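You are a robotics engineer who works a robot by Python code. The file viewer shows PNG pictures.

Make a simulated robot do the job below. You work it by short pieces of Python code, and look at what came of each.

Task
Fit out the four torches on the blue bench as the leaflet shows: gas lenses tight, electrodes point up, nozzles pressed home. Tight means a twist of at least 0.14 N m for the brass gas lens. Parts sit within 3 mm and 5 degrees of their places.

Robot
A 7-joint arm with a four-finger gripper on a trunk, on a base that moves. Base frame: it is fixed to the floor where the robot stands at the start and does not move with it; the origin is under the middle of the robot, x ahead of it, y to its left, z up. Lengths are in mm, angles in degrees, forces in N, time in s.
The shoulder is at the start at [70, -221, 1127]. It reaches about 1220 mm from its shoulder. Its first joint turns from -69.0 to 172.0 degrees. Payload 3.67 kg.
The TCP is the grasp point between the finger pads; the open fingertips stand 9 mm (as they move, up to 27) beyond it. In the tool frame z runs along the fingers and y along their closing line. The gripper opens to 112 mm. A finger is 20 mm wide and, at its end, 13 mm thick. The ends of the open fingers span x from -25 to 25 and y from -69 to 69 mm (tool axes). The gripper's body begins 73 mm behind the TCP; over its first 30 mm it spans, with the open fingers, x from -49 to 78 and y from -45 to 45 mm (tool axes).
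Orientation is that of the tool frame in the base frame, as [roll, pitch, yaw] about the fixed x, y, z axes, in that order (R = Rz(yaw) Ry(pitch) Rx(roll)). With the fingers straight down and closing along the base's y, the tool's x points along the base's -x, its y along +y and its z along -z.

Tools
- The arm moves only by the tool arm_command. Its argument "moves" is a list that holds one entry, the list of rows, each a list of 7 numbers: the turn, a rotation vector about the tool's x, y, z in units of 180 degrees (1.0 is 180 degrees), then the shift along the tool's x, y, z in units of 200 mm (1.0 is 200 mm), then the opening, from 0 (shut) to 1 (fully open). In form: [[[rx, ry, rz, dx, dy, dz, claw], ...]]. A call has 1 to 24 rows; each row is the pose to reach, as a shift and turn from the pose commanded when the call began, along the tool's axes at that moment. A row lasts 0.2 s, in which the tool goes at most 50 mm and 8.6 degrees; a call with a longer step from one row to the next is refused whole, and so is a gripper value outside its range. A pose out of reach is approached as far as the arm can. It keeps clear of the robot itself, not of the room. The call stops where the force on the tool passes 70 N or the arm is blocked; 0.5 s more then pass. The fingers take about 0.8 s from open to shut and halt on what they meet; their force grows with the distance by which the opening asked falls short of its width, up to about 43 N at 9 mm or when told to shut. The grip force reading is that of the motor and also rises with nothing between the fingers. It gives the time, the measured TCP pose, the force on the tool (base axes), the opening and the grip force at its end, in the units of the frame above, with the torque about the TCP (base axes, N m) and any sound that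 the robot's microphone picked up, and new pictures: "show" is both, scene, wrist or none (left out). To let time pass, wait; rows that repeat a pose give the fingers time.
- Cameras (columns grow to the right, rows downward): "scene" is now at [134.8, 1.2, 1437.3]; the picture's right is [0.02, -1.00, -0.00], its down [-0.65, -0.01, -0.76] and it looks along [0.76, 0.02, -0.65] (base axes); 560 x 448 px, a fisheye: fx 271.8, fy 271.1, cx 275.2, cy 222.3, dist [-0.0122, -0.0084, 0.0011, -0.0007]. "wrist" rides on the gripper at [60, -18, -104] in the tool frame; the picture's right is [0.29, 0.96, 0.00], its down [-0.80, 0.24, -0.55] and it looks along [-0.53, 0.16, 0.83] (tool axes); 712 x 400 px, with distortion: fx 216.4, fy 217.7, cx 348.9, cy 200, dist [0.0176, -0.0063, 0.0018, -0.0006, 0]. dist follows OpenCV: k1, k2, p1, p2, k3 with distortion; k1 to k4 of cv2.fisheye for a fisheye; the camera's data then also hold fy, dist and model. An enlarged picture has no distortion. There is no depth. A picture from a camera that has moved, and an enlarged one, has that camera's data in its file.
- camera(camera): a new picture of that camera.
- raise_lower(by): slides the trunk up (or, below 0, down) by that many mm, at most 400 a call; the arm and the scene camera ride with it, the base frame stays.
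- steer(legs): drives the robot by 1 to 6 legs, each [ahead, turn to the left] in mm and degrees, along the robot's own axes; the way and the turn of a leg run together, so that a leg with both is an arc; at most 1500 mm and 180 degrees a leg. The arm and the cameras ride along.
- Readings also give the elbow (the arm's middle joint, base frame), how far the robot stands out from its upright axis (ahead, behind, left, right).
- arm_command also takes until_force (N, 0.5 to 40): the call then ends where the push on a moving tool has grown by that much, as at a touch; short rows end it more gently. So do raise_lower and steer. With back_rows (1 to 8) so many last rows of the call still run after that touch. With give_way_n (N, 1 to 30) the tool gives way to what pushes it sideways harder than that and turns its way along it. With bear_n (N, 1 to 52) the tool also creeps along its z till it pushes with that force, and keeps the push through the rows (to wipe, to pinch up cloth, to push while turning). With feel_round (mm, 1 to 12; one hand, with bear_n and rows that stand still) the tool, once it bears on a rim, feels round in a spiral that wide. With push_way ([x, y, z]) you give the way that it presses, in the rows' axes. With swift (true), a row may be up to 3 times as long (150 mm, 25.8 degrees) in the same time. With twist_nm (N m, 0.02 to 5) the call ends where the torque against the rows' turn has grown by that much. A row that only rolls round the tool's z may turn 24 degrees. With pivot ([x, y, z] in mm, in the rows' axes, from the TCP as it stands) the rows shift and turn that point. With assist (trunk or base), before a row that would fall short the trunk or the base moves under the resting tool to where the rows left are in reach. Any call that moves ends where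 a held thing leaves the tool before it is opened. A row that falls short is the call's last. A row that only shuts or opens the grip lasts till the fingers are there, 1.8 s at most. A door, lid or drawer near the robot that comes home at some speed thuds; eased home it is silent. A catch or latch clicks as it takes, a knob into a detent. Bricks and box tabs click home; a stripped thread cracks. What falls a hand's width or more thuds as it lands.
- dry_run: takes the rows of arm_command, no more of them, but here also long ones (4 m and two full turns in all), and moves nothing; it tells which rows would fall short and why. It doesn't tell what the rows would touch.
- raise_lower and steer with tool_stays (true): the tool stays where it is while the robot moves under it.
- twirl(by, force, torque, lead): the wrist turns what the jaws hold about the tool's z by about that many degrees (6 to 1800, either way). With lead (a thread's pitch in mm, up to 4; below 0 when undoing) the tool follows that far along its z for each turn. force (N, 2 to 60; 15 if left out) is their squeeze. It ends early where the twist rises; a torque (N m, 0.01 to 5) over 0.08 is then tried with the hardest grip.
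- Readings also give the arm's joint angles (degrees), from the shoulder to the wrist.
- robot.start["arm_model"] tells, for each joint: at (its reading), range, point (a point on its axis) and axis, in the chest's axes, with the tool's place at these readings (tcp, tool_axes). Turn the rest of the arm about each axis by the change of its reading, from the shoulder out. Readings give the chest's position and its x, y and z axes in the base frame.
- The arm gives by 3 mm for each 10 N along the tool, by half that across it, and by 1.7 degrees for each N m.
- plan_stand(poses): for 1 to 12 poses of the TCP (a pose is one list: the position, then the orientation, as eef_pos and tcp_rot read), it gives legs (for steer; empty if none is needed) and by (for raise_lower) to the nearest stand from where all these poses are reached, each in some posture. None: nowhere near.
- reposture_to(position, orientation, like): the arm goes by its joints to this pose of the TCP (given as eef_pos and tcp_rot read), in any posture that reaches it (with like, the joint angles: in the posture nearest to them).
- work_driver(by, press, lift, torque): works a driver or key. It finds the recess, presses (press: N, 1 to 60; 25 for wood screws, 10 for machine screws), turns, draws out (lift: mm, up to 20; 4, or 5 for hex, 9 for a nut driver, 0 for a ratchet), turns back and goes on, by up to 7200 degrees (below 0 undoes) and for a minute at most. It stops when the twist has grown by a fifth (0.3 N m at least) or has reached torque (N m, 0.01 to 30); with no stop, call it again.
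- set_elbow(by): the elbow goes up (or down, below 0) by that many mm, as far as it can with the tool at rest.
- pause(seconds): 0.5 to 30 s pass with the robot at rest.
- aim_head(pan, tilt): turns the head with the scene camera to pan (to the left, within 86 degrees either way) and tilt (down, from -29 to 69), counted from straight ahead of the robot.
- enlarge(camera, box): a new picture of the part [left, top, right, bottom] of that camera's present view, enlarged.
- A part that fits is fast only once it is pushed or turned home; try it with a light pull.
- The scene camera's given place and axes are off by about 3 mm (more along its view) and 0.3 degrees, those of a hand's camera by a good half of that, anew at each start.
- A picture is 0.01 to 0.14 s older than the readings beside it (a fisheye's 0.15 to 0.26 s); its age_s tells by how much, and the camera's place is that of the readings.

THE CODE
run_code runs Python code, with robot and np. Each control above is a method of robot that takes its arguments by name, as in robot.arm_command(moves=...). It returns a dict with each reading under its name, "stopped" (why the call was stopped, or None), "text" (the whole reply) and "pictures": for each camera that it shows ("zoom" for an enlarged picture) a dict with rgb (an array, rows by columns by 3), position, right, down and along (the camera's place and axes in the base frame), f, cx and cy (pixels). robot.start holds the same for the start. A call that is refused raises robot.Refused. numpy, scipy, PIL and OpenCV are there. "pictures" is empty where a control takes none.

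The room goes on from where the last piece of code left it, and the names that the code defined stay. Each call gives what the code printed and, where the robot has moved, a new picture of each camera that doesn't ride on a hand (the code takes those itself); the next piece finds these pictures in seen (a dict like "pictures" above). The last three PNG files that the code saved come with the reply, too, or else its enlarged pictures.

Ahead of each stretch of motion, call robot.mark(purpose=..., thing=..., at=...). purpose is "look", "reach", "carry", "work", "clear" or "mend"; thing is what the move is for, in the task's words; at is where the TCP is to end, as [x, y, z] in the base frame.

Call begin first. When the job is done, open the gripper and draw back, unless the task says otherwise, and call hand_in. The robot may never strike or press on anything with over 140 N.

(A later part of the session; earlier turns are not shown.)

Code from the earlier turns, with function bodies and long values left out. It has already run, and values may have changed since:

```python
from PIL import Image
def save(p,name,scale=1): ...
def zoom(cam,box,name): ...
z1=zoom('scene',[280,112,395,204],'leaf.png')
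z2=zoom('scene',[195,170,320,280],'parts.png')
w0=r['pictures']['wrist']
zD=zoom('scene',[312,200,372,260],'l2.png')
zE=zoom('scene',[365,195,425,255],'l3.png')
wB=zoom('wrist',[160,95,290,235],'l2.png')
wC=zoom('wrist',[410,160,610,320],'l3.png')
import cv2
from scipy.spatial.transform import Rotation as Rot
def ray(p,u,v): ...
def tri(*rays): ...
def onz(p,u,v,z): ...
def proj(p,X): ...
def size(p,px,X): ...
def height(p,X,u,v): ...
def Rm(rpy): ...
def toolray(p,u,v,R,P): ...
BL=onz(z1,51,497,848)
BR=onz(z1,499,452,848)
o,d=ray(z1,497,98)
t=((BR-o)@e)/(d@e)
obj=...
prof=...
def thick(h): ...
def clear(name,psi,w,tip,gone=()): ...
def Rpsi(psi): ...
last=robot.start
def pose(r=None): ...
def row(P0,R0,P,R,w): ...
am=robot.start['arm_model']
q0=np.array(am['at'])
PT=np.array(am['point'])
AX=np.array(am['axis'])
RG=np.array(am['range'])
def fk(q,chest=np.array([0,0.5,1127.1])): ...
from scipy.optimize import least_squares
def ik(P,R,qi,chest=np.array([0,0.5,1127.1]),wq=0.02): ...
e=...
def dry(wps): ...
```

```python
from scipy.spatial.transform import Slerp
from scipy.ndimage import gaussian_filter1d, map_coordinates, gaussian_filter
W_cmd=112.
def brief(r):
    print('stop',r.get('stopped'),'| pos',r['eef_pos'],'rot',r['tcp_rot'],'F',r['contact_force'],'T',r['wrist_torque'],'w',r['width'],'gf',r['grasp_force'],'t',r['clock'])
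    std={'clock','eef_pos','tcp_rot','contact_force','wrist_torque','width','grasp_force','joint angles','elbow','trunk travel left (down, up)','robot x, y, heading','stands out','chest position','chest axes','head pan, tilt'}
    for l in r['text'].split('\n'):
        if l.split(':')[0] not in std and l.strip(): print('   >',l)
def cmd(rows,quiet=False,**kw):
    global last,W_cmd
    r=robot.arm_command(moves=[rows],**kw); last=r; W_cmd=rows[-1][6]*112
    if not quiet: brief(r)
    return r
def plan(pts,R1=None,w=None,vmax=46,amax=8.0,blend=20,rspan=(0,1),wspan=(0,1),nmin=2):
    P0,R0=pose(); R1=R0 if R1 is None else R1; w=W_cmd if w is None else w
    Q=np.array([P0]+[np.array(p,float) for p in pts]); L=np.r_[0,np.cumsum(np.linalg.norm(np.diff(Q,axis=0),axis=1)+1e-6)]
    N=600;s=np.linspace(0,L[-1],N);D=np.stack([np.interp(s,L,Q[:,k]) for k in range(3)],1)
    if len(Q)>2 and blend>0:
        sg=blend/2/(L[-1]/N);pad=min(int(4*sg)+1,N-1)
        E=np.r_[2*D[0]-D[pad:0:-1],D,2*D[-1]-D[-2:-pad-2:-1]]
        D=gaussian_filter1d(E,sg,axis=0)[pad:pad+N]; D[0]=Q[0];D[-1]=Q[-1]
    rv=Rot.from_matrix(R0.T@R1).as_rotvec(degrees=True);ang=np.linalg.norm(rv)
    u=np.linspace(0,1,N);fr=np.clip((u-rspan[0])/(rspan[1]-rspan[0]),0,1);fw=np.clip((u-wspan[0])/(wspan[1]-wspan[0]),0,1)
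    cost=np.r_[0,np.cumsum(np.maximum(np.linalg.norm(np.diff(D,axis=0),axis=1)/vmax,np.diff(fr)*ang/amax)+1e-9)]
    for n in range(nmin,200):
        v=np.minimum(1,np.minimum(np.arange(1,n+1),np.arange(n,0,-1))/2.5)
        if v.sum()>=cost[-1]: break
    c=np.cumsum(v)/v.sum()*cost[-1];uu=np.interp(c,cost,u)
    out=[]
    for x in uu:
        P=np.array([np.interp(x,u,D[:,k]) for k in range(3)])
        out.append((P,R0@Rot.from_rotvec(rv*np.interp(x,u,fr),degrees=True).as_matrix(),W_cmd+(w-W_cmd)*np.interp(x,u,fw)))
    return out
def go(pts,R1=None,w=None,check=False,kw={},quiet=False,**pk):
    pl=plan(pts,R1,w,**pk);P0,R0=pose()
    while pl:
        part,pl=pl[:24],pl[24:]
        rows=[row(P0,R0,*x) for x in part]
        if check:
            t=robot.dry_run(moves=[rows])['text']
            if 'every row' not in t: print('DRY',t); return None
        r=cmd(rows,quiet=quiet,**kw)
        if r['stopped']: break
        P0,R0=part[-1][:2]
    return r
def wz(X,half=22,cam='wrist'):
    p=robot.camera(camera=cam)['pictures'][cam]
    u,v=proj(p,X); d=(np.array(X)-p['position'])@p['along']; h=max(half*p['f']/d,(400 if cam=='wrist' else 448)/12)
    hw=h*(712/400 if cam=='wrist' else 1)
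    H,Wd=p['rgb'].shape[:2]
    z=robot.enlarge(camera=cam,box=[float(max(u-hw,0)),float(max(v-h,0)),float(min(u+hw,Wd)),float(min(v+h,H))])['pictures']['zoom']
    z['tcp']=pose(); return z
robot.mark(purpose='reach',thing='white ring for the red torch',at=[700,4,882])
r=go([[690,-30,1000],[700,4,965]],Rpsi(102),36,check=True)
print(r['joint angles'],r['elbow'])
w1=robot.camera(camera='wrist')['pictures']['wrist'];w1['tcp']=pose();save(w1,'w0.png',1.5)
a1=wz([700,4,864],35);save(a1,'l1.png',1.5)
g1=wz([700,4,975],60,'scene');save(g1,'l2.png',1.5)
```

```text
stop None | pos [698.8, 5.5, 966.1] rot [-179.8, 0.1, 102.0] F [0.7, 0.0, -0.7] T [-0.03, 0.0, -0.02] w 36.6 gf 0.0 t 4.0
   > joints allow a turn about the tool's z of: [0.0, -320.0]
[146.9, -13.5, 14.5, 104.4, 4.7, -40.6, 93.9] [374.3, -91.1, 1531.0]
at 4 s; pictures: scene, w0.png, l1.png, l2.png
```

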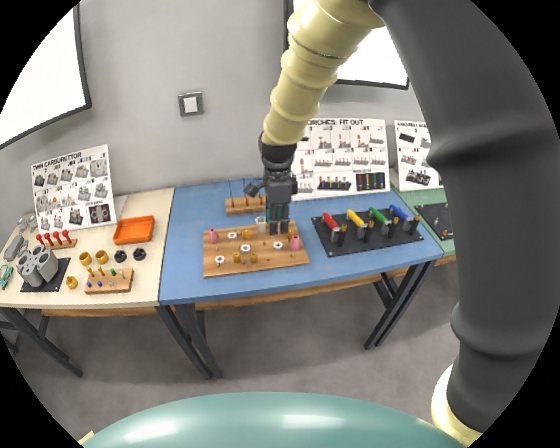

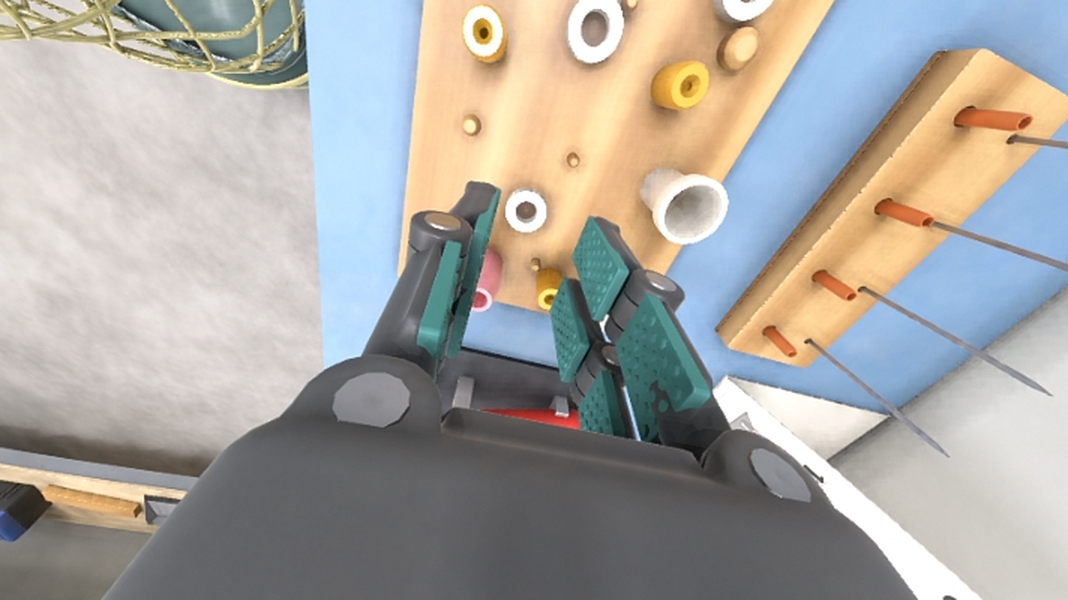

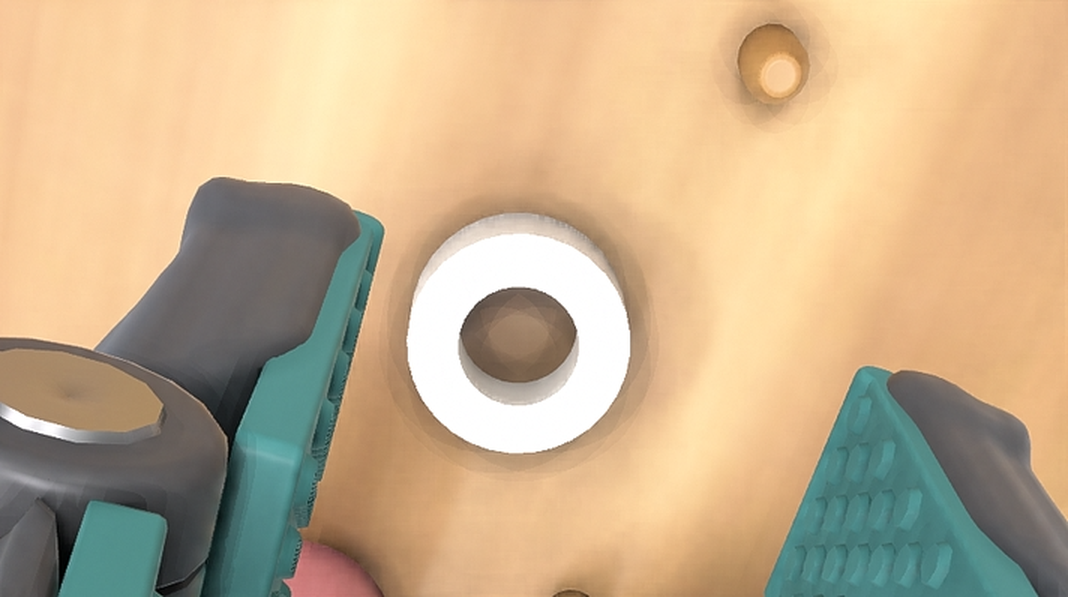

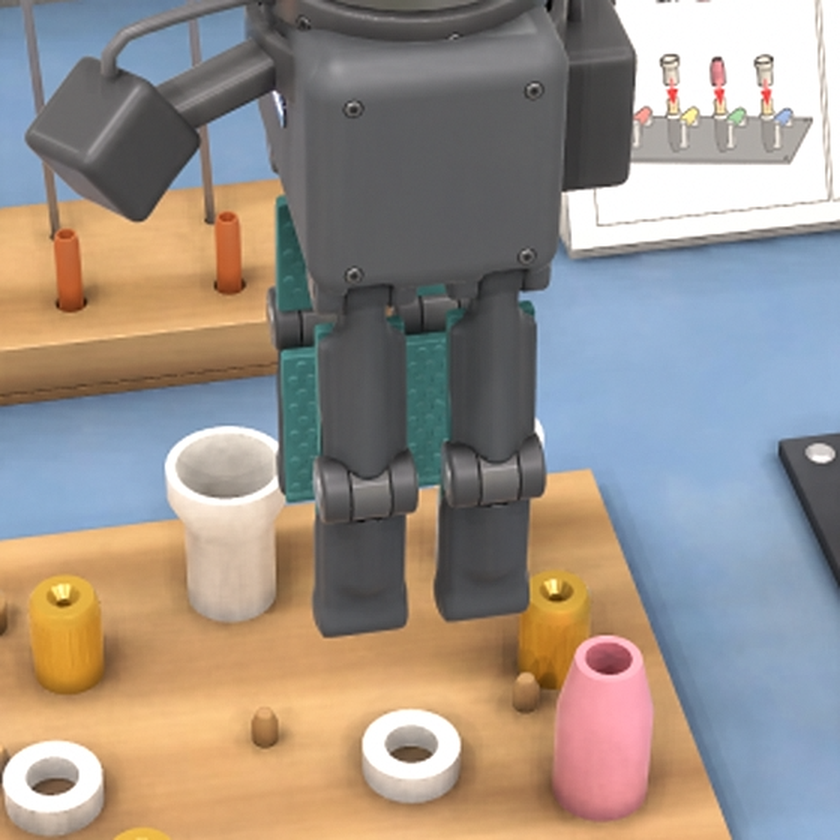

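```python
from PIL import ImageDraw
def projN(p,X):
    q=np.asarray(X,float)-p['position']; zc=q@p['along']; x=q@p['right']/zc; y=q@p['down']/zc
    if 'dist' in p:
        k1,k2,p1,p2,k3=p['dist'];r2=x*x+y*y;g=1+k1*r2+k2*r2**2+k3*r2**3
        return p['cx']+p['f']*(x*g+2*p1*x*y+p2*(r2+2*x*x)),p['cy']+p['fy']*(y*g+p1*(r2+2*y*y)+2*p2*x*y)
    return p['cx']+p['f']*x,p['cy']+p['f']*y
def samp(p,X,sig=0.7):
    u,v=projN(p,X); im=p['rgb'].astype(float)
    return np.stack([map_coordinates(gaussian_filter(im[...,k],sig),[v,u],order=1,mode='nearest') for k in range(3)],-1)
def ortho(p,C,half=18,n=360):
    g=np.linspace(half,-half,n);X=np.stack([C[0]+g[:,None]+0*g[None],C[1]+g[None]+0*g[:,None],C[2]+np.zeros((n,n))],-1)
    return samp(p,X,0.3).clip(0,255).astype(np.uint8)
def circ(p,C,r,win=1.5,sign=0,arc=(0,360),chan=None,it=3,fixr=False):
    """fit a level circle at height C[2]; sign=+1: brighter outward"""
    C=np.array(C,float);th=np.radians(np.linspace(arc[0],arc[1],90,endpoint=False))
    for k in range(it):
        t=np.linspace(-win,win,61);E=np.stack([np.cos(th),np.sin(th),0*th],1)
        S=samp(p,C+(r+t)[None,:,None]*E[:,None,:])
        if chan is not None: S=(S@np.array(chan,float))[...,None]
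        G=np.gradient(S,axis=1)
        G=np.linalg.norm(G,axis=2) if sign==0 else sign*G.mean(2)
        G=gaussian_filter1d(G,1,axis=1)
        j=G.argmax(1);wt=np.clip(G.max(1),0,None);wt=np.minimum(wt/(np.median(wt)+1e-6),1)*((j>0)&(j<60))
        Q=C[:2]+(r+t[j])[:,None]*E[:,:2]
        s=least_squares(lambda a:wt*(np.linalg.norm(Q-a[:2],axis=1)-(r if fixr else a[2])),[C[0],C[1],r],loss='cauchy',f_scale=0.12)
        C[:2]=s.x[:2]
        if not fixr:r=s.x[2]
        win=max(win*0.55,0.45)
    return dict(C=C,r=r,Q=Q,res=float(np.median(abs(s.fun[wt>0]))),p=p)
def show(fits,name='l1.png',half=18,n=360):
    ims=[]
    for grp in fits:
        grp=grp if isinstance(grp,list) else [grp]
        C=grp[0]['C'];im=Image.fromarray(ortho(grp[0]['p'],C,half,n));d=ImageDraw.Draw(im);k=(n-1)/2/half
        for f in grp:
            for a in np.radians(np.arange(0,360,6)):
                X=f['C']+f['r']*np.array([np.cos(a),np.sin(a),0]);o=f['p']['position'];X=o+(X-o)*(C[2]-o[2])/(X[2]-o[2])
                u=(n-1)/2-(X[1]-C[1])*k;v=(n-1)/2-(X[0]-C[0])*k;d.ellipse([u-1,v-1,u+1,v+1],fill=(0,0,255))
        ims.append(im)
    out=Image.new('RGB',(n*min(len(ims),3),n*((len(ims)+2)//3)))
    for i,im in enumerate(ims): out.paste(im,(n*(i%3),n*(i//3)))
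    out.save(name)
def cray(f):
    o=np.array(f['p']['position'],float);d=f['C']-o;return o,d/np.linalg.norm(d)
def pf(n,f): print(n,'C',f['C'],'r %.2f res %.2f'%(f['r'],f['res']))
C=onz(a1,519/1.5,345/1.5,864)
fo=circ(a1,C,13,2,-1);fi=circ(a1,fo['C'],6.8,1.5,1);pf('out',fo);pf('in',fi)
fb=circ(a1,[*fo['C'][:2],855],fi['r'],1.2,1,arc=(225,340),fixr=True);pf('in bottom',fb)
so=circ(g1,[700,4,864],13,2,-1);si=circ(g1,so['C'],6.8,1.5,1);pf('scene',so);pf('scene',si)
print(tri(cray(fi),cray(si)))
show([[fo,fi,fb],[so,si]])
P,R=pose()
for n,u,v,y in [('+y near outer',865,366,18.3),('-y near outer',380,216,-18.3)]:
    o,d=toolray(a1,u/1.5,v/1.5,R,P);print(n,o+d*(y-o[1])/d[1], o+d*(25-o[0])/d[0])
for n,u,v in [('scene tip L',322,636),('scene tip R',526,610)]:
    o,d=toolray(g1,u/1.5,v/1.5,R,P);print(n,o+d*(-31-o[1])/d[1])
```

```text
out C [701.17  -1.98 864.  ] r 13.20 res 0.02
in C [701.18  -2.   864.  ] r 7.14 res 0.02
in bottom C [701.36  -2.39 855.  ] r 7.14 res 0.03
scene C [700.03   5.02 864.  ] r 13.13 res 0.06
scene C [700.01   5.01 864.  ] r 6.99 res 0.06
(array([699.5 ,   2.04, 866.66]), [3.32, 3.32])
+y near outer [22.95 18.3  25.17] [25.   16.04 17.65]
-y near outer [  2.5  -18.3  101.27] [ 25.   -19.08  18.25]
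scene tip L [ 28.19 -31.    27.77]
scene tip R [-22.41 -31.    28.11]
at 4 s; pictures: l1.png
```

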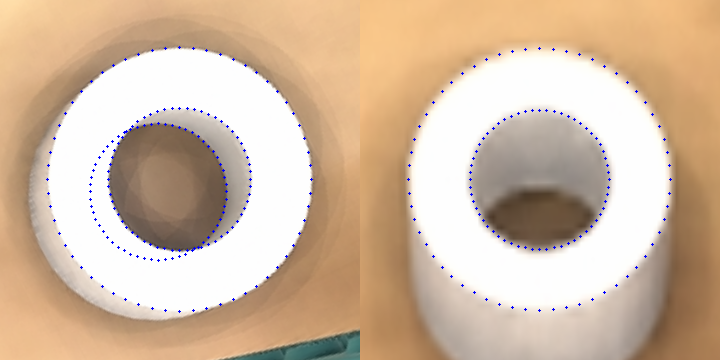

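```python
b1=robot.enlarge(camera='wrist',box=[340,135,480,260])['pictures']['zoom'];b1['tcp']=pose()
def toolplane(p,y,name=None,xr=(35,-35),zr=(-45,35),k=8,RP=None):
    P,R=RP or p['tcp']
    xs=np.arange(xr[0],xr[1],-1/k);zs=np.arange(zr[0],zr[1],1/k)
    X=np.stack([xs[None]+0*zs[:,None],np.full((len(zs),len(xs)),y),zs[:,None]+0*xs[None]],-1)@R.T+P
    im=Image.fromarray(samp(p,X,0.3).clip(0,255).astype(np.uint8));d=ImageDraw.Draw(im)
    for x in range(xr[1],xr[0]+1,5):
        d.line([((xr[0]-x)*k,0),((xr[0]-x)*k,12)],fill=(255,0,0));d.text(((xr[0]-x)*k+2,12),str(x),fill=(255,0,0))
    for z in range(zr[0],zr[1]+1,5):
        d.line([(0,(z-zr[0])*k),(12,(z-zr[0])*k)],fill=(255,0,0));d.text((14,(z-zr[0])*k-4),str(z),fill=(255,0,0))
    if name: im.save(name)
    return im
RP0=(np.array(robot.start['eef_pos']),Rm(robot.start['tcp_rot']))
toolplane(b1,18.3,'l1.png');toolplane(wC,56,'l2.png',RP=RP0);toolplane(wB,-56,'l3.png',RP=RP0)
```

```text
at 4 s; pictures: l1.png, l2.png, l3.png
```

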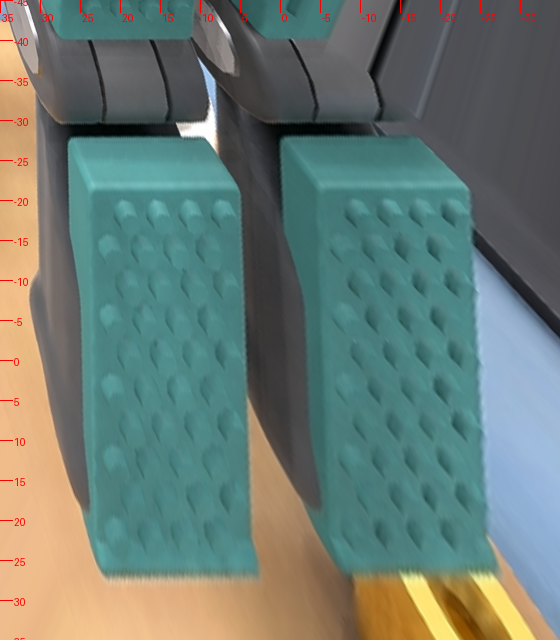

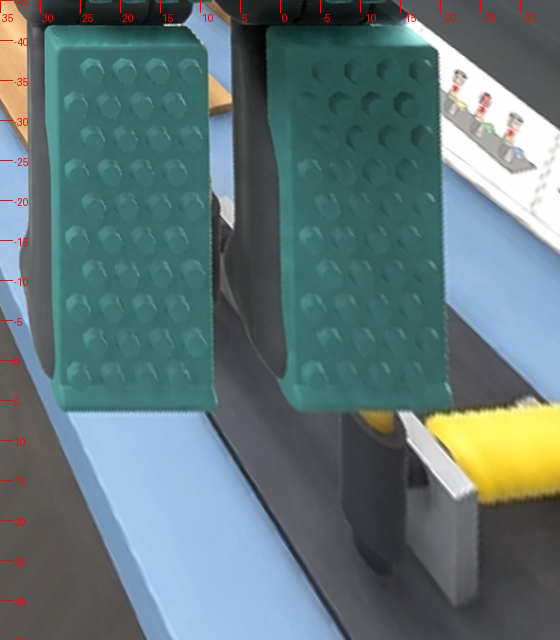

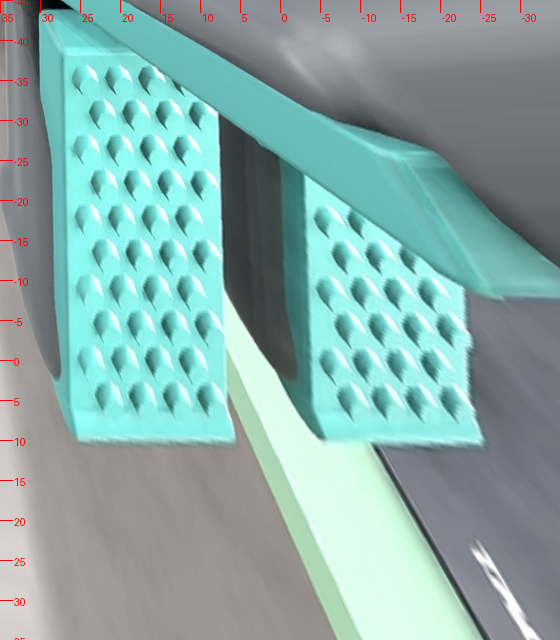

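```python
def camtool(p,RP):
    P,R=RP; return R.T@(p['position']-P),R.T@p['right'],R.T@p['down'],R.T@p['along']
np.set_printoptions(precision=4)
print(camtool(w0,RP0));print(camtool(w1,w1['tcp']));print(camtool(a1,w1['tcp']))
for i in range(3):
    r=robot.camera(camera='wrist');print(r['text'][:600],r['pictures']['wrist']['position'],[k for k in r])
np.set_printoptions(precision=2)
print(last['text'])
print(fk(np.array(last['joint angles']),np.array(last['chest position']))[0])
```

```text
(array([  62.0186,  -19.1   , -104.0084]), array([ 0.2879,  0.9577, -0.    ]), array([-0.7983,  0.24  , -0.5523]), array([-0.5289,  0.1591,  0.8336]))
(array([  57.9174,  -20.2152, -103.2313]), array([0.2881, 0.9575, 0.0006]), array([-0.7975,  0.2403, -0.5534]), array([-0.5301,  0.159 ,  0.8329]))
(array([  57.9174,  -20.2152, -103.2313]), array([0.2881, 0.9575, 0.0006]), array([-0.7975,  0.2403, -0.5534]), array([-0.5301,  0.159 ,  0.8329]))
taken [ 667.3   58.2 1069.3] ['stopped', 'text', 'taken', 'pictures']
taken [ 667.3   58.2 1069.3] ['stopped', 'text', 'taken', 'pictures']
taken [ 667.3   58.2 1069.3] ['stopped', 'text', 'taken', 'pictures']
clock: 4.0
eef_pos: [698.8, 5.5, 966.1]
tcp_rot: [-179.8, 0.1, 102.0]
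contact_force: [0.7, 0.0, -0.7]
wrist_torque: [-0.03, 0.0, -0.02]
width: 36.6
grasp_force: 0.0
joint angles: [146.9, -13.5, 14.5, 104.4, 4.7, -40.6, 93.9]
elbow: [374.3, -91.1, 1531.0]
joints allow a turn about the tool's z of: [0.0, -320.0]
trunk travel left (down, up): [-575.0, 265.0]
robot x, y, heading: [-0.0, 2.1, -0.0]
stands out: [765.0, 280.0, 300.0, 302.0]
chest position: [0.2, 0.4, 1127.6]
chest axes: [[1.0, 0.0001, -0.0003], [-0.0001, 1.0, -0.0003], [0.0003, 0.0003, 1.0]]
head pan, tilt: [1.2, 40.6]
[698.64   5.14 966.49]
at 4 s; pictures: none, as the robot has not moved
```

```python
A_=np.array([[0.2880,0.9576,0.0003],[-0.7979,0.2402,-0.5529],[-0.5295,0.1590,0.8333]]).T
U,_,Vt=np.linalg.svd(A_);RCT=U@Vt
CT=np.array([60.1,-20.0,-104.0])
def ppose(p):
    Rb=np.stack([p['right'],p['down'],p['along']],1);U,_,Vt=np.linalg.svd(Rb);R=U@Vt@RCT.T
    return np.array(p['position'])-R@CT,R
def pose(r=None):
    return ppose(robot.camera(camera='wrist')['pictures']['wrist'])
def pp():
    P,R=pose();print('camTCP',P,Rot.from_matrix(R).as_euler('xyz',degrees=True))
def intool(X,p):
    P,R=ppose(p);return R.T@(np.array(X)-P)
pp()
r=go([[701.2,-1.3,912]],Rpsi(102),35);pp()
a2=wz([701,-2,864],25)
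go_=circ(a2,[701.2,-2,864],13.2,2.5,-1);gi=circ(a2,go_['C'],7.1,1.2,1);pf('out',go_);pf('in',gi)
print(tri(cray(gi),cray(fi)))
show([[go_,gi]]);save(a2,'l2.png',1.5)
g2=wz([700,4,875],45,'scene');save(g2,'l3.png',1.5)
```

```text
camTCP [699.05   3.25 965.38] [-179.8     0.14  102.01]
stop None | pos [702.2, -1.1, 912.8] rot [179.8, 0.0, 102.1] F [0.4, -0.2, 0.2] T [0.02, 0.02, -0.02] w 35.1 gf 0.0 t 5.1
   > joints allow a turn about the tool's z of: [0.0, -320.0]
camTCP [703.15  -0.67 912.93] [179.74   0.13 101.98]
out C [699.66  -1.32 864.  ] r 14.01 res 0.28
in C [699.32  -2.21 864.  ] r 7.14 res 0.12
(array([700.91,  -3.34, 860.29]), [0.92, 0.92])
at 5 s; pictures: scene, l1.png, l2.png, l3.png
```

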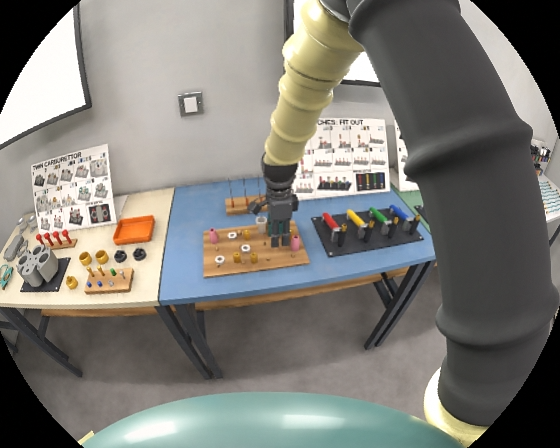

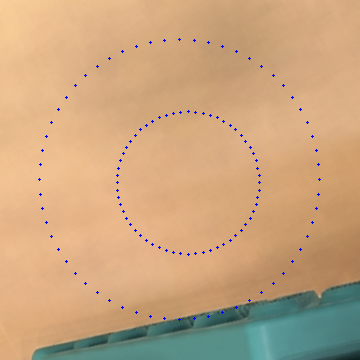

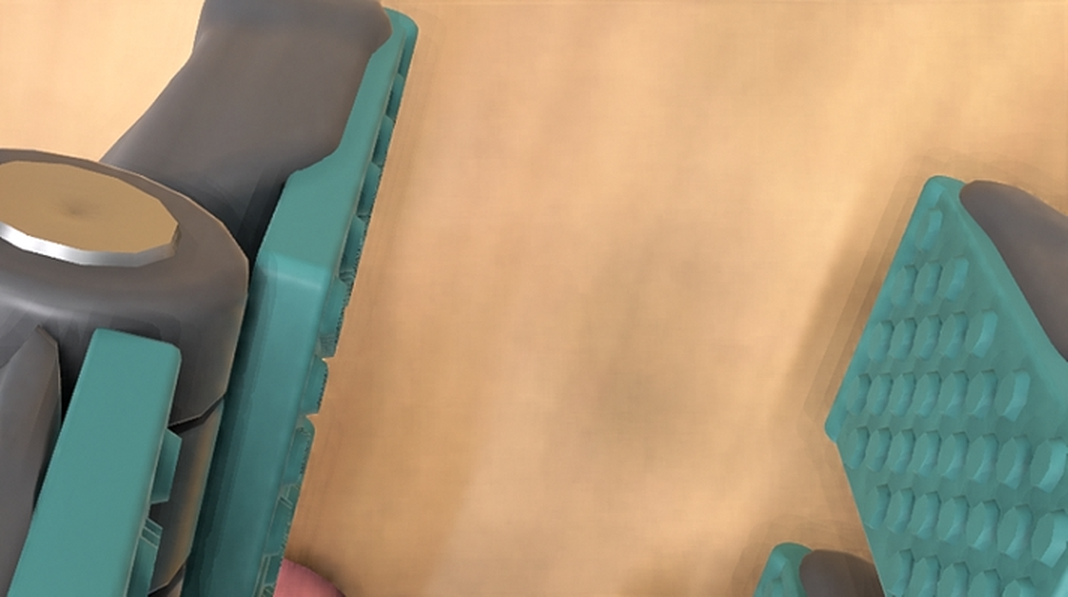

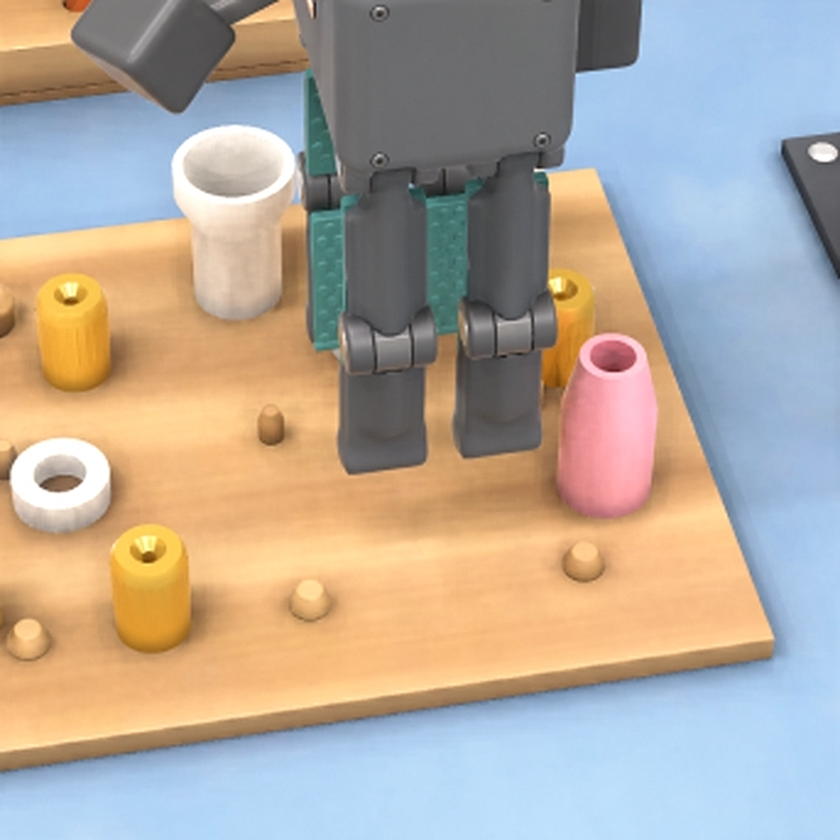

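```python
w2=robot.camera(camera='wrist')['pictures']['wrist'];save(w2,'w0.png',1.5)
s2=zoom('scene',[190,170,330,290],'l1.png');save(s2,'l1.png',1.6)
s3=zoom('scene',[262,215,305,258],'l2.png');save(s3,'l2.png',1.6)
```

```text
at 5 s; pictures: w0.png, l1.png, l2.png
```

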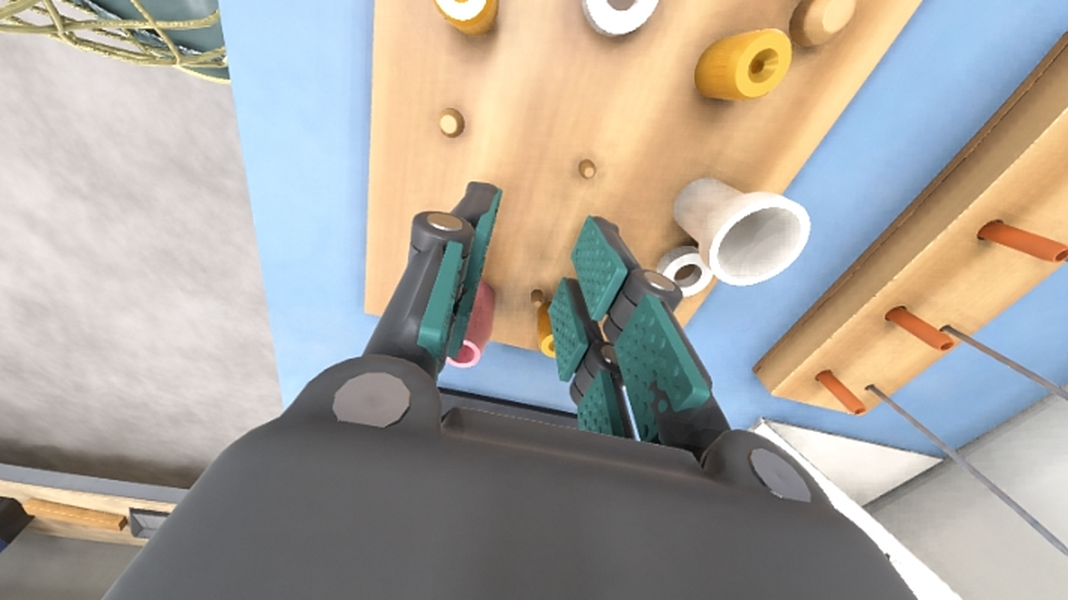

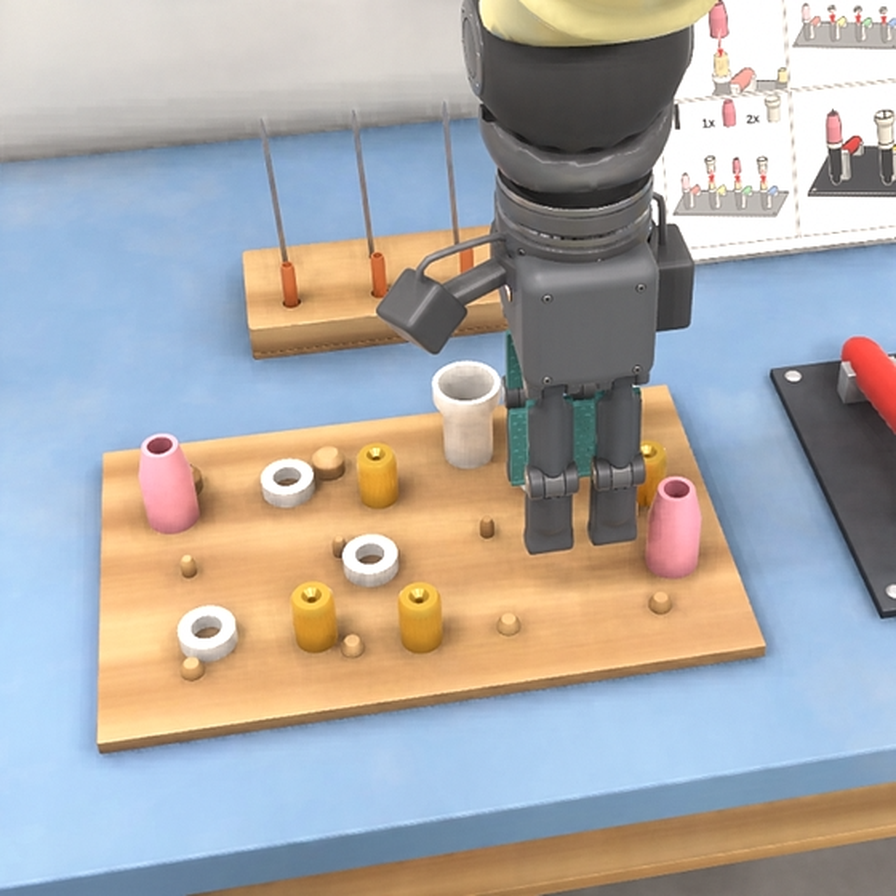

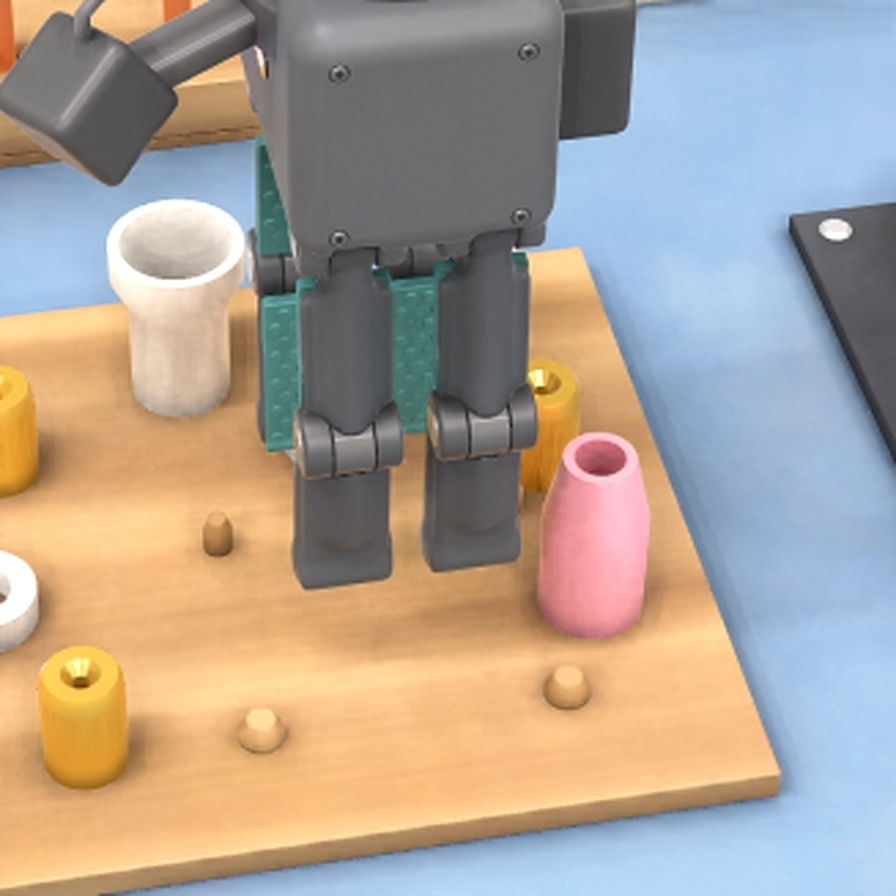

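```python
C=onz(w2,686/1.5,272/1.5,864);print(C)
a3=wz(C,25);save(a3,'l2.png',1.5)
fi2=circ(a3,C,7.1,2,1);pf('in',fi2);fo2=circ(a3,fi2['C'],13.2,1,-1);pf('out',fo2)
# features seen in both hand pictures
Z={}
for n,(u1,v1),(u2,v2) in [('pegM3',(470,124),(450,122)),('pegS3',(574,160),(588,170)),('lens3',(688,87),(765,63)),('wh1',(695,208),(764,240)),('pink2',(481,299),(464,354))]:
    print(n,tri(ray(w1,u1/1.5,v1/1.5),ray(w2,u2/1.5,v2/1.5)))
show([[fi2,fo2]])
obj['ring4']=tuple(fi2['C'][:2]+[-1,6])
print([(p,clear('ring4',p,34,2)) for p in range(0,180,10)])
```

```text
[787.84  22.32 864.  ]
in C [790.23  20.83 864.  ] r 7.26 res 0.01
out C [790.23  20.84 864.  ] r 13.33 res 0.01
pegM3 (array([646.33,  20.78, 825.51]), [0.2, 0.2])
pegS3 (array([706.86,  41.13, 883.09]), [0.38, 0.38])
lens3 (array([728.  ,  89.87, 905.25]), [0.39, 0.39])
wh1 (array([762.09,  54.07, 915.75]), [0.38, 0.38])
pink2 (array([696.03, -47.67, 908.17]), [0.2, 0.2])
[(0, (-17.0, 'wh1')), (10, (-17.0, 'wh1')), (20, (-17.0, 'wh1')), (30, (-17.0, 'wh1')), (40, (-17.0, 'wh1')), (50, (-17.0, 'wh1')), (60, (-17.0, 'wh1')), (70, (-17.0, 'wh1')), (80, (-17.0, 'wh1')), (90, (-13.7, 'wh1')), (100, (-10.4, 'wh1')), (110, (-7.9, 'wh1')), (120, (-10.6, 'wh2')), (130, (-15.6, 'wh2')), (140, (-17.0, 'wh2')), (150, (-17.0, 'wh2')), (160, (-17.0, 'wh2')), (170, (-17.0, 'wh2'))]
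at 5 s; pictures: l2.png, l1.png
```

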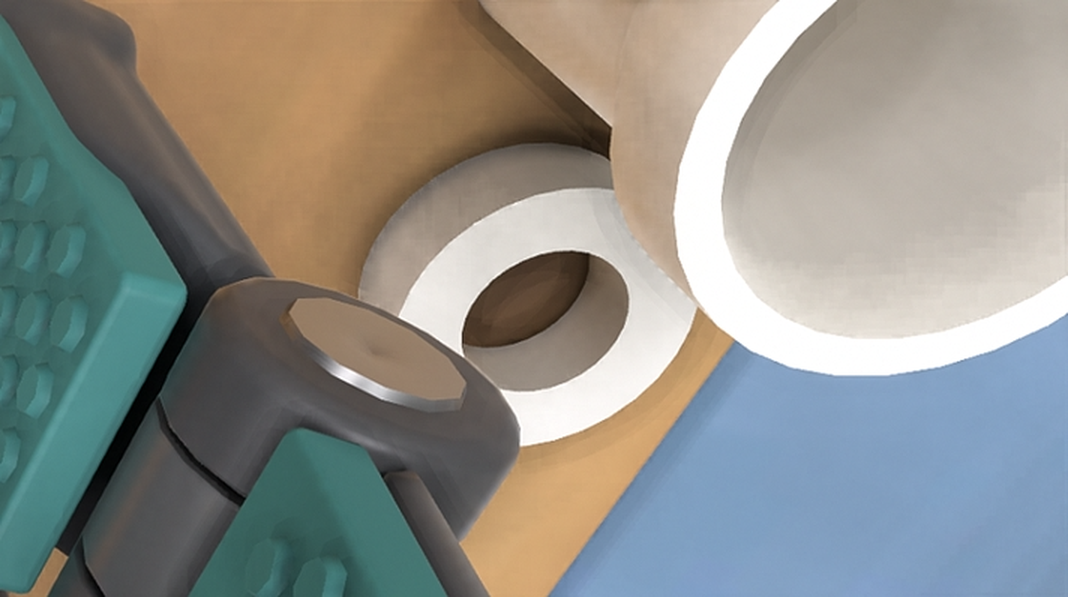

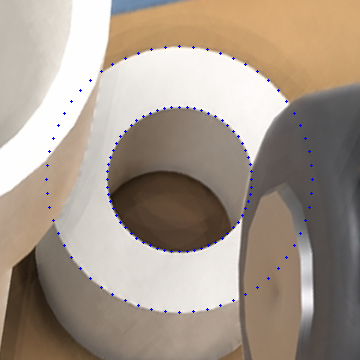

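```python
F=[]
for n,(u1,v1),(u2,v2),z,r,sg in [('wh1 in',(697,208),(764,240),902,13.5,1),('pink2 in',(481,299),(464,354),902,5.5,1),('pegM3',(470,124),(450,122),863,3.2,0),('ring3',(595,27),(620,0),864,13.2,-1)]:
    f1=circ(w1,onz(w1,u1/1.5,v1/1.5,z),r,2.5,sg);f2=circ(w2,onz(w2,u2/1.5,v2/1.5,z),r,2.5,sg)
    pf(n,f1);pf(n,f2);print('   ',tri(cray(f1),cray(f2)));F+=[f1,f2]
show(F[:6],half=25,n=300)
print(w1['position'],w2['position'],w1['along'],w2['along'],w1['age_s'],w2['age_s'])
Image.fromarray(np.hstack([ortho(w1,[720,30,855],110,500),ortho(w2,[720,30,855],110,500)])).save('l2.png')
```

```text
wh1 in C [770.85  50.9  902.  ] r 14.08 res 0.15
wh1 in C [773.72  52.09 902.  ] r 14.40 res 0.09
    (array([764.1 ,  51.83, 912.8 ]), [0.46, 0.46])
pink2 in C [694.66 -52.87 902.  ] r 5.77 res 0.13
pink2 in C [696.  -53.7 902. ] r 6.12 res 0.12
    (array([694.6 , -50.24, 905.79]), [0.56, 0.56])
pegM3 C [649.61  25.51 863.  ] r 3.20 res 0.13
pegM3 C [650.53  26.51 863.  ] r 3.32 res 0.08
    (array([647.3 ,  21.67, 837.33]), [0.24, 0.24])
ring3 C [686.54  93.52 864.  ] r 13.33 res 0.11
ring3 C [688.11  94.55 864.  ] r 12.72 res 0.09
    (array([685.84,  90.92, 878.24]), [0.65, 0.65])
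[ 667.3   58.2 1069.3] [ 670.5   54.2 1016.8] [ 0.26 -0.49 -0.83] [ 0.27 -0.49 -0.83] 0.037 0.026
at 5 s; pictures: l1.png, l2.png
```

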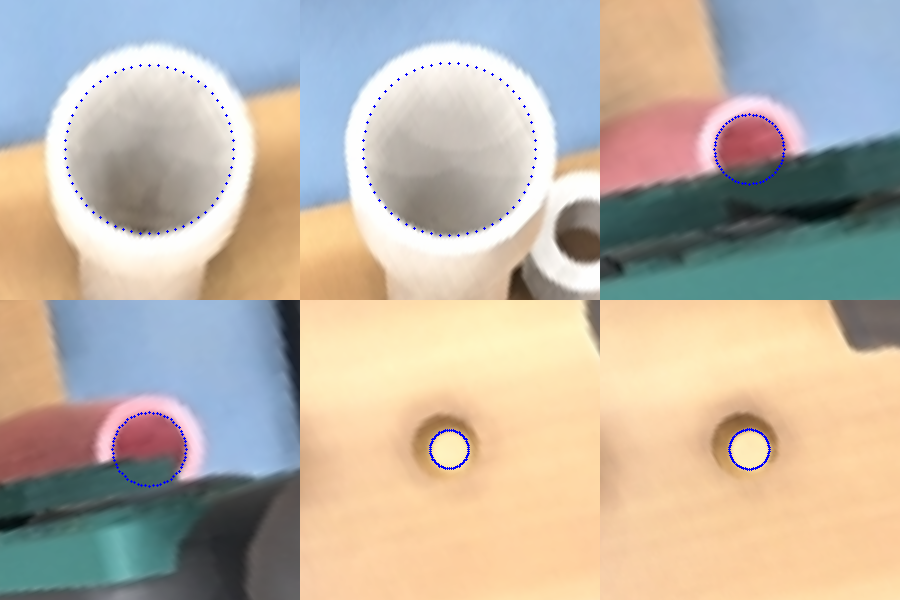

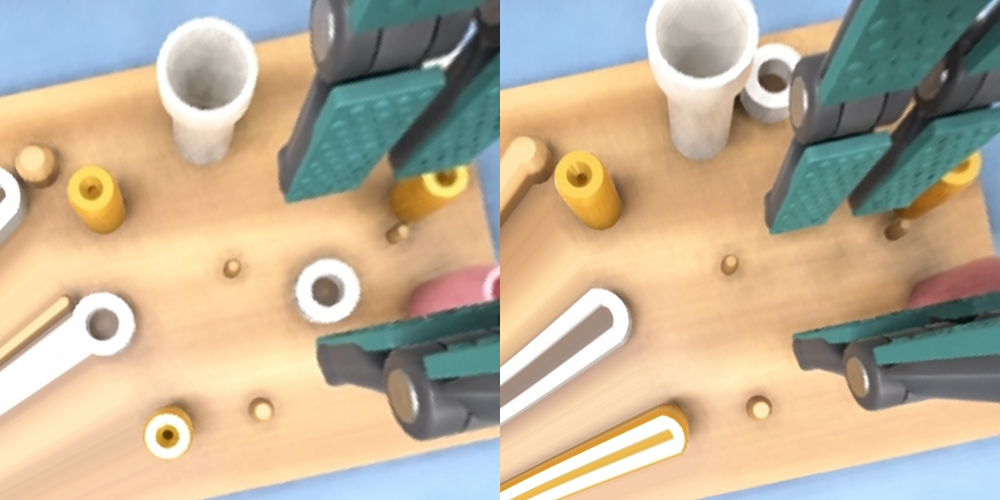

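```python
RI,RO=7.0,13.06   # ring radii (mean 10.03)
def rescale(f,k):
    o=np.array(f['p']['position'],float);g=dict(f);g['C']=o+(f['C']-o)*k;g['r']=f['r']*k;return g
def ringfit(X,win=3,arc=(0,360)):
    a=wz(X,24)
    i=circ(a,X,7.1,win,1,arc=arc,it=4);o=circ(a,i['C'],13.15,1,-1,arc=arc)
    k=(RI+RO)/(i['r']+o['r']);i=rescale(i,k);o=rescale(o,k)
    pf('in',i);pf('out',o);C=(i['C']+o['C'])/2;print('ring top',C,'in tool',intool(C,a))
    show([[i,o]]);save(a,'l2.png',1.3);return C
robot.mark(purpose='reach',thing='white ring for the red torch',at=[688,95,889])
r=go([[700,15,932],[688,95,926]],Rpsi(70),33,check=True);pp()
Cr=ringfit([688,95,867.5])
w=robot.camera(camera='wrist')['pictures']['wrist'];save(w,'w0.png',1.5)
```

```text
stop None | pos [687.1, 95.4, 927.5] rot [-179.8, 0.2, 70.0] F [1.4, 0.5, -0.8] T [0.03, -0.01, 0.0] w 33.3 gf 0.1 t 7.9
   > joints allow a turn about the tool's z of: [0.0, -360.0]
camTCP [686.95  93.84 926.26] [-179.88    0.19   70.03]
in C [686.76  92.1  867.07] r 7.07 res 0.01
out C [686.76  92.1  867.07] r 12.99 res 0.02
ring top [686.76  92.1  867.07] in tool [-1.51  0.54 59.19]
at 8 s; pictures: scene, l1.png, l2.png, w0.png
```

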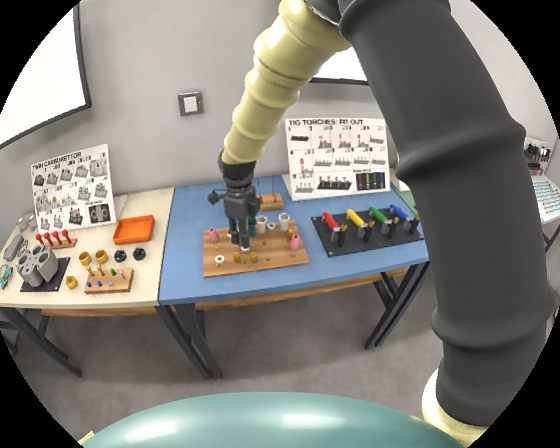

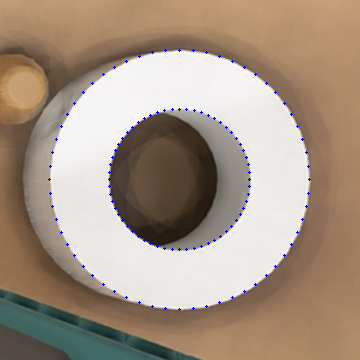

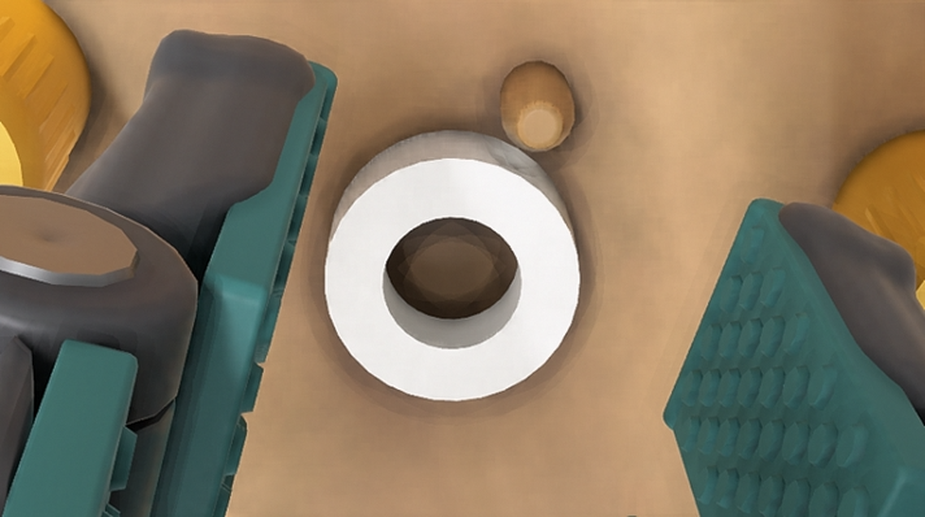

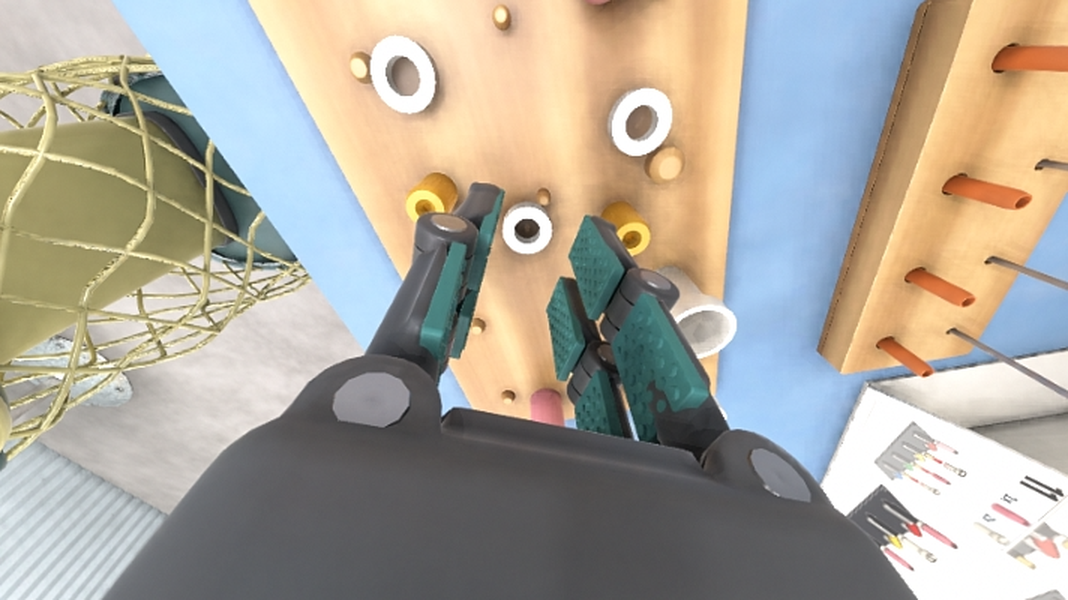

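```python
a=wz(Cr,24)
hb=circ(a,Cr-[0,0,8],7.07,1.5,1,arc=(200,300),fixr=True);print(tri(cray(hb),(Cr,np.array([0,0,1.]))))
r=go([Cr+[0,0,30],Cr+[0,0,21]],Rpsi(70),33,kw=dict(until_force=8),blend=8);pp()
C=ringfit(Cr)
```

```text
(array([686.75,  92.1 , 859.2 ]), [0.01, 0.01])
stop None | pos [687.3, 93.6, 887.6] rot [-179.5, -0.3, 70.0] F [0.0, 0.4, -0.1] T [0.02, 0.0, -0.01] w 33.3 gf 0.0 t 9.8
   > joints allow a turn about the tool's z of: [0.0, -360.0]
camTCP [686.64  91.16 888.64] [-179.7    -0.34   69.99]
in C [686.2   87.84 856.09] r 5.68 res 0.08
out C [686.38  88.97 856.09] r 14.38 res 0.07
ring top [686.29  88.41 856.09] in tool [-2.9   0.78 32.53]
at 10 s; pictures: scene, l1.png, l2.png
```

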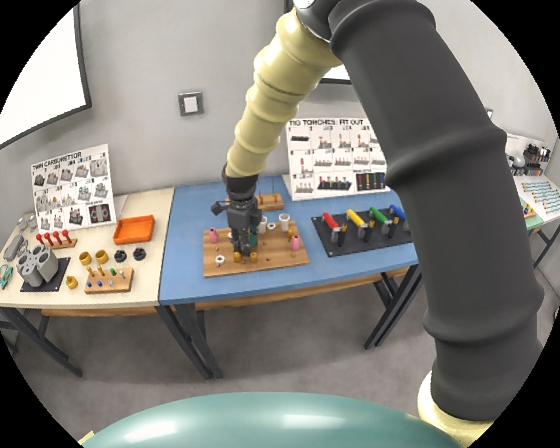

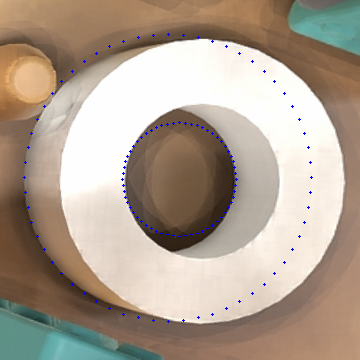

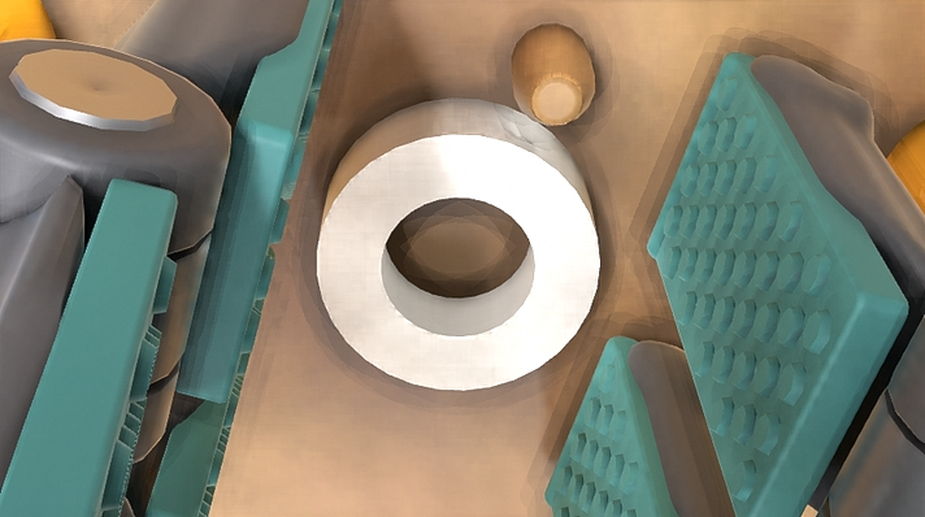

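```python
def hough(p,C,circs,rng=4,res=0.1,chan=None,scales=(0.98,0.99,1,1.01,1.02)):
    half=max(c[0] for c in circs)+rng+1;n=int(2*half/res)+1
    im=ortho(p,C,half,n).astype(np.float32)
    im=im.mean(2) if chan is None else im@np.array(chan,np.float32)
    im=cv2.GaussianBlur(im,(0,0),1.5);gy,gx=np.gradient(im);m=np.hypot(gx,gy);s=1/(m+np.percentile(m,90)+1e-3);gx=gx*s;gy=gy*s
    k=int(rng/res);c=(n-1)//2;best=(-1e9,)
    for sc in scales:
        S=np.zeros((2*k+1,2*k+1))
        for r,sg in circs:
            for a in np.radians(np.arange(0,360,4)):
                du=int(round(r*sc/res*np.cos(a)));dv=int(round(r*sc/res*np.sin(a)))
                sl=(slice(c+dv-k,c+dv+k+1),slice(c+du-k,c+du+k+1))
                g=gx[sl]*np.cos(a)+gy[sl]*np.sin(a);S+=abs(g) if sg==0 else sg*g
        j=np.unravel_index(S.argmax(),S.shape)
        if S.max()>best[0]:best=(S.max(),j,sc)
    _,j,sc=best;st=2*half/(n-1)
    return np.array([C[0]-(j[0]-k)*st,C[1]-(j[1]-k)*st,C[2]]),sc
def ringfit(X,rng=4,arc=(0,360),sv=True):
    a=wz(X,24);C,sc=hough(a,X,[(7.07,1),(12.99,-1)],rng)
    i=circ(a,C,7.07*sc,0.5,1,arc=arc);o=circ(a,i['C'],12.99*sc,0.5,-1,arc=arc)
    k=(RI+RO)/(i['r']+o['r']);i=rescale(i,k);o=rescale(o,k)
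    pf('in',i);pf('out',o);C=(i['C']+o['C'])/2;print('ring top',C,'in tool',intool(C,a))
    show([[i,o]])
    if sv: save(a,'l2.png',1.3)
    return C
def grip(w,n=1,quiet=False):
    return cmd([[0,0,0,0,0,0,w/112]]*n,quiet=quiet)
C=ringfit(Cr)
t=intool(C,robot.camera(camera='wrist')['pictures']['wrist'])
if abs(t[0])<2 and abs(t[1])<2 and 19<t[2]<23:
    grip(16);pp();C=ringfit(C)
```

```text
in C [686.29  91.59 868.13] r 7.07 res 0.01
out C [686.29  91.6  868.13] r 12.99 res 0.02
ring top [686.29  91.6  868.13] in tool [ 0.17 -0.37 20.51]
stop None | pos [686.5, 93.4, 888.4] rot [-179.5, -0.3, 70.0] F [0.5, 0.7, -0.1] T [-0.01, 0.03, 0.01] w 22.1 gf 21.8 t 10.6
   > mean force: [0.2, -0.24, -0.12]
   > joints allow a turn about the tool's z of: [0.0, -360.0]
camTCP [686.77  91.5  889.21] [-179.61   -0.34   70.17]
in C [686.54  91.33 868.94] r 7.09 res 0.02
out C [686.62  91.31 868.94] r 12.97 res 0.03
ring top [686.58  91.32 868.94] in tool [-0.36  0.02 20.27]
at 11 s; pictures: scene, l1.png, l2.png
```

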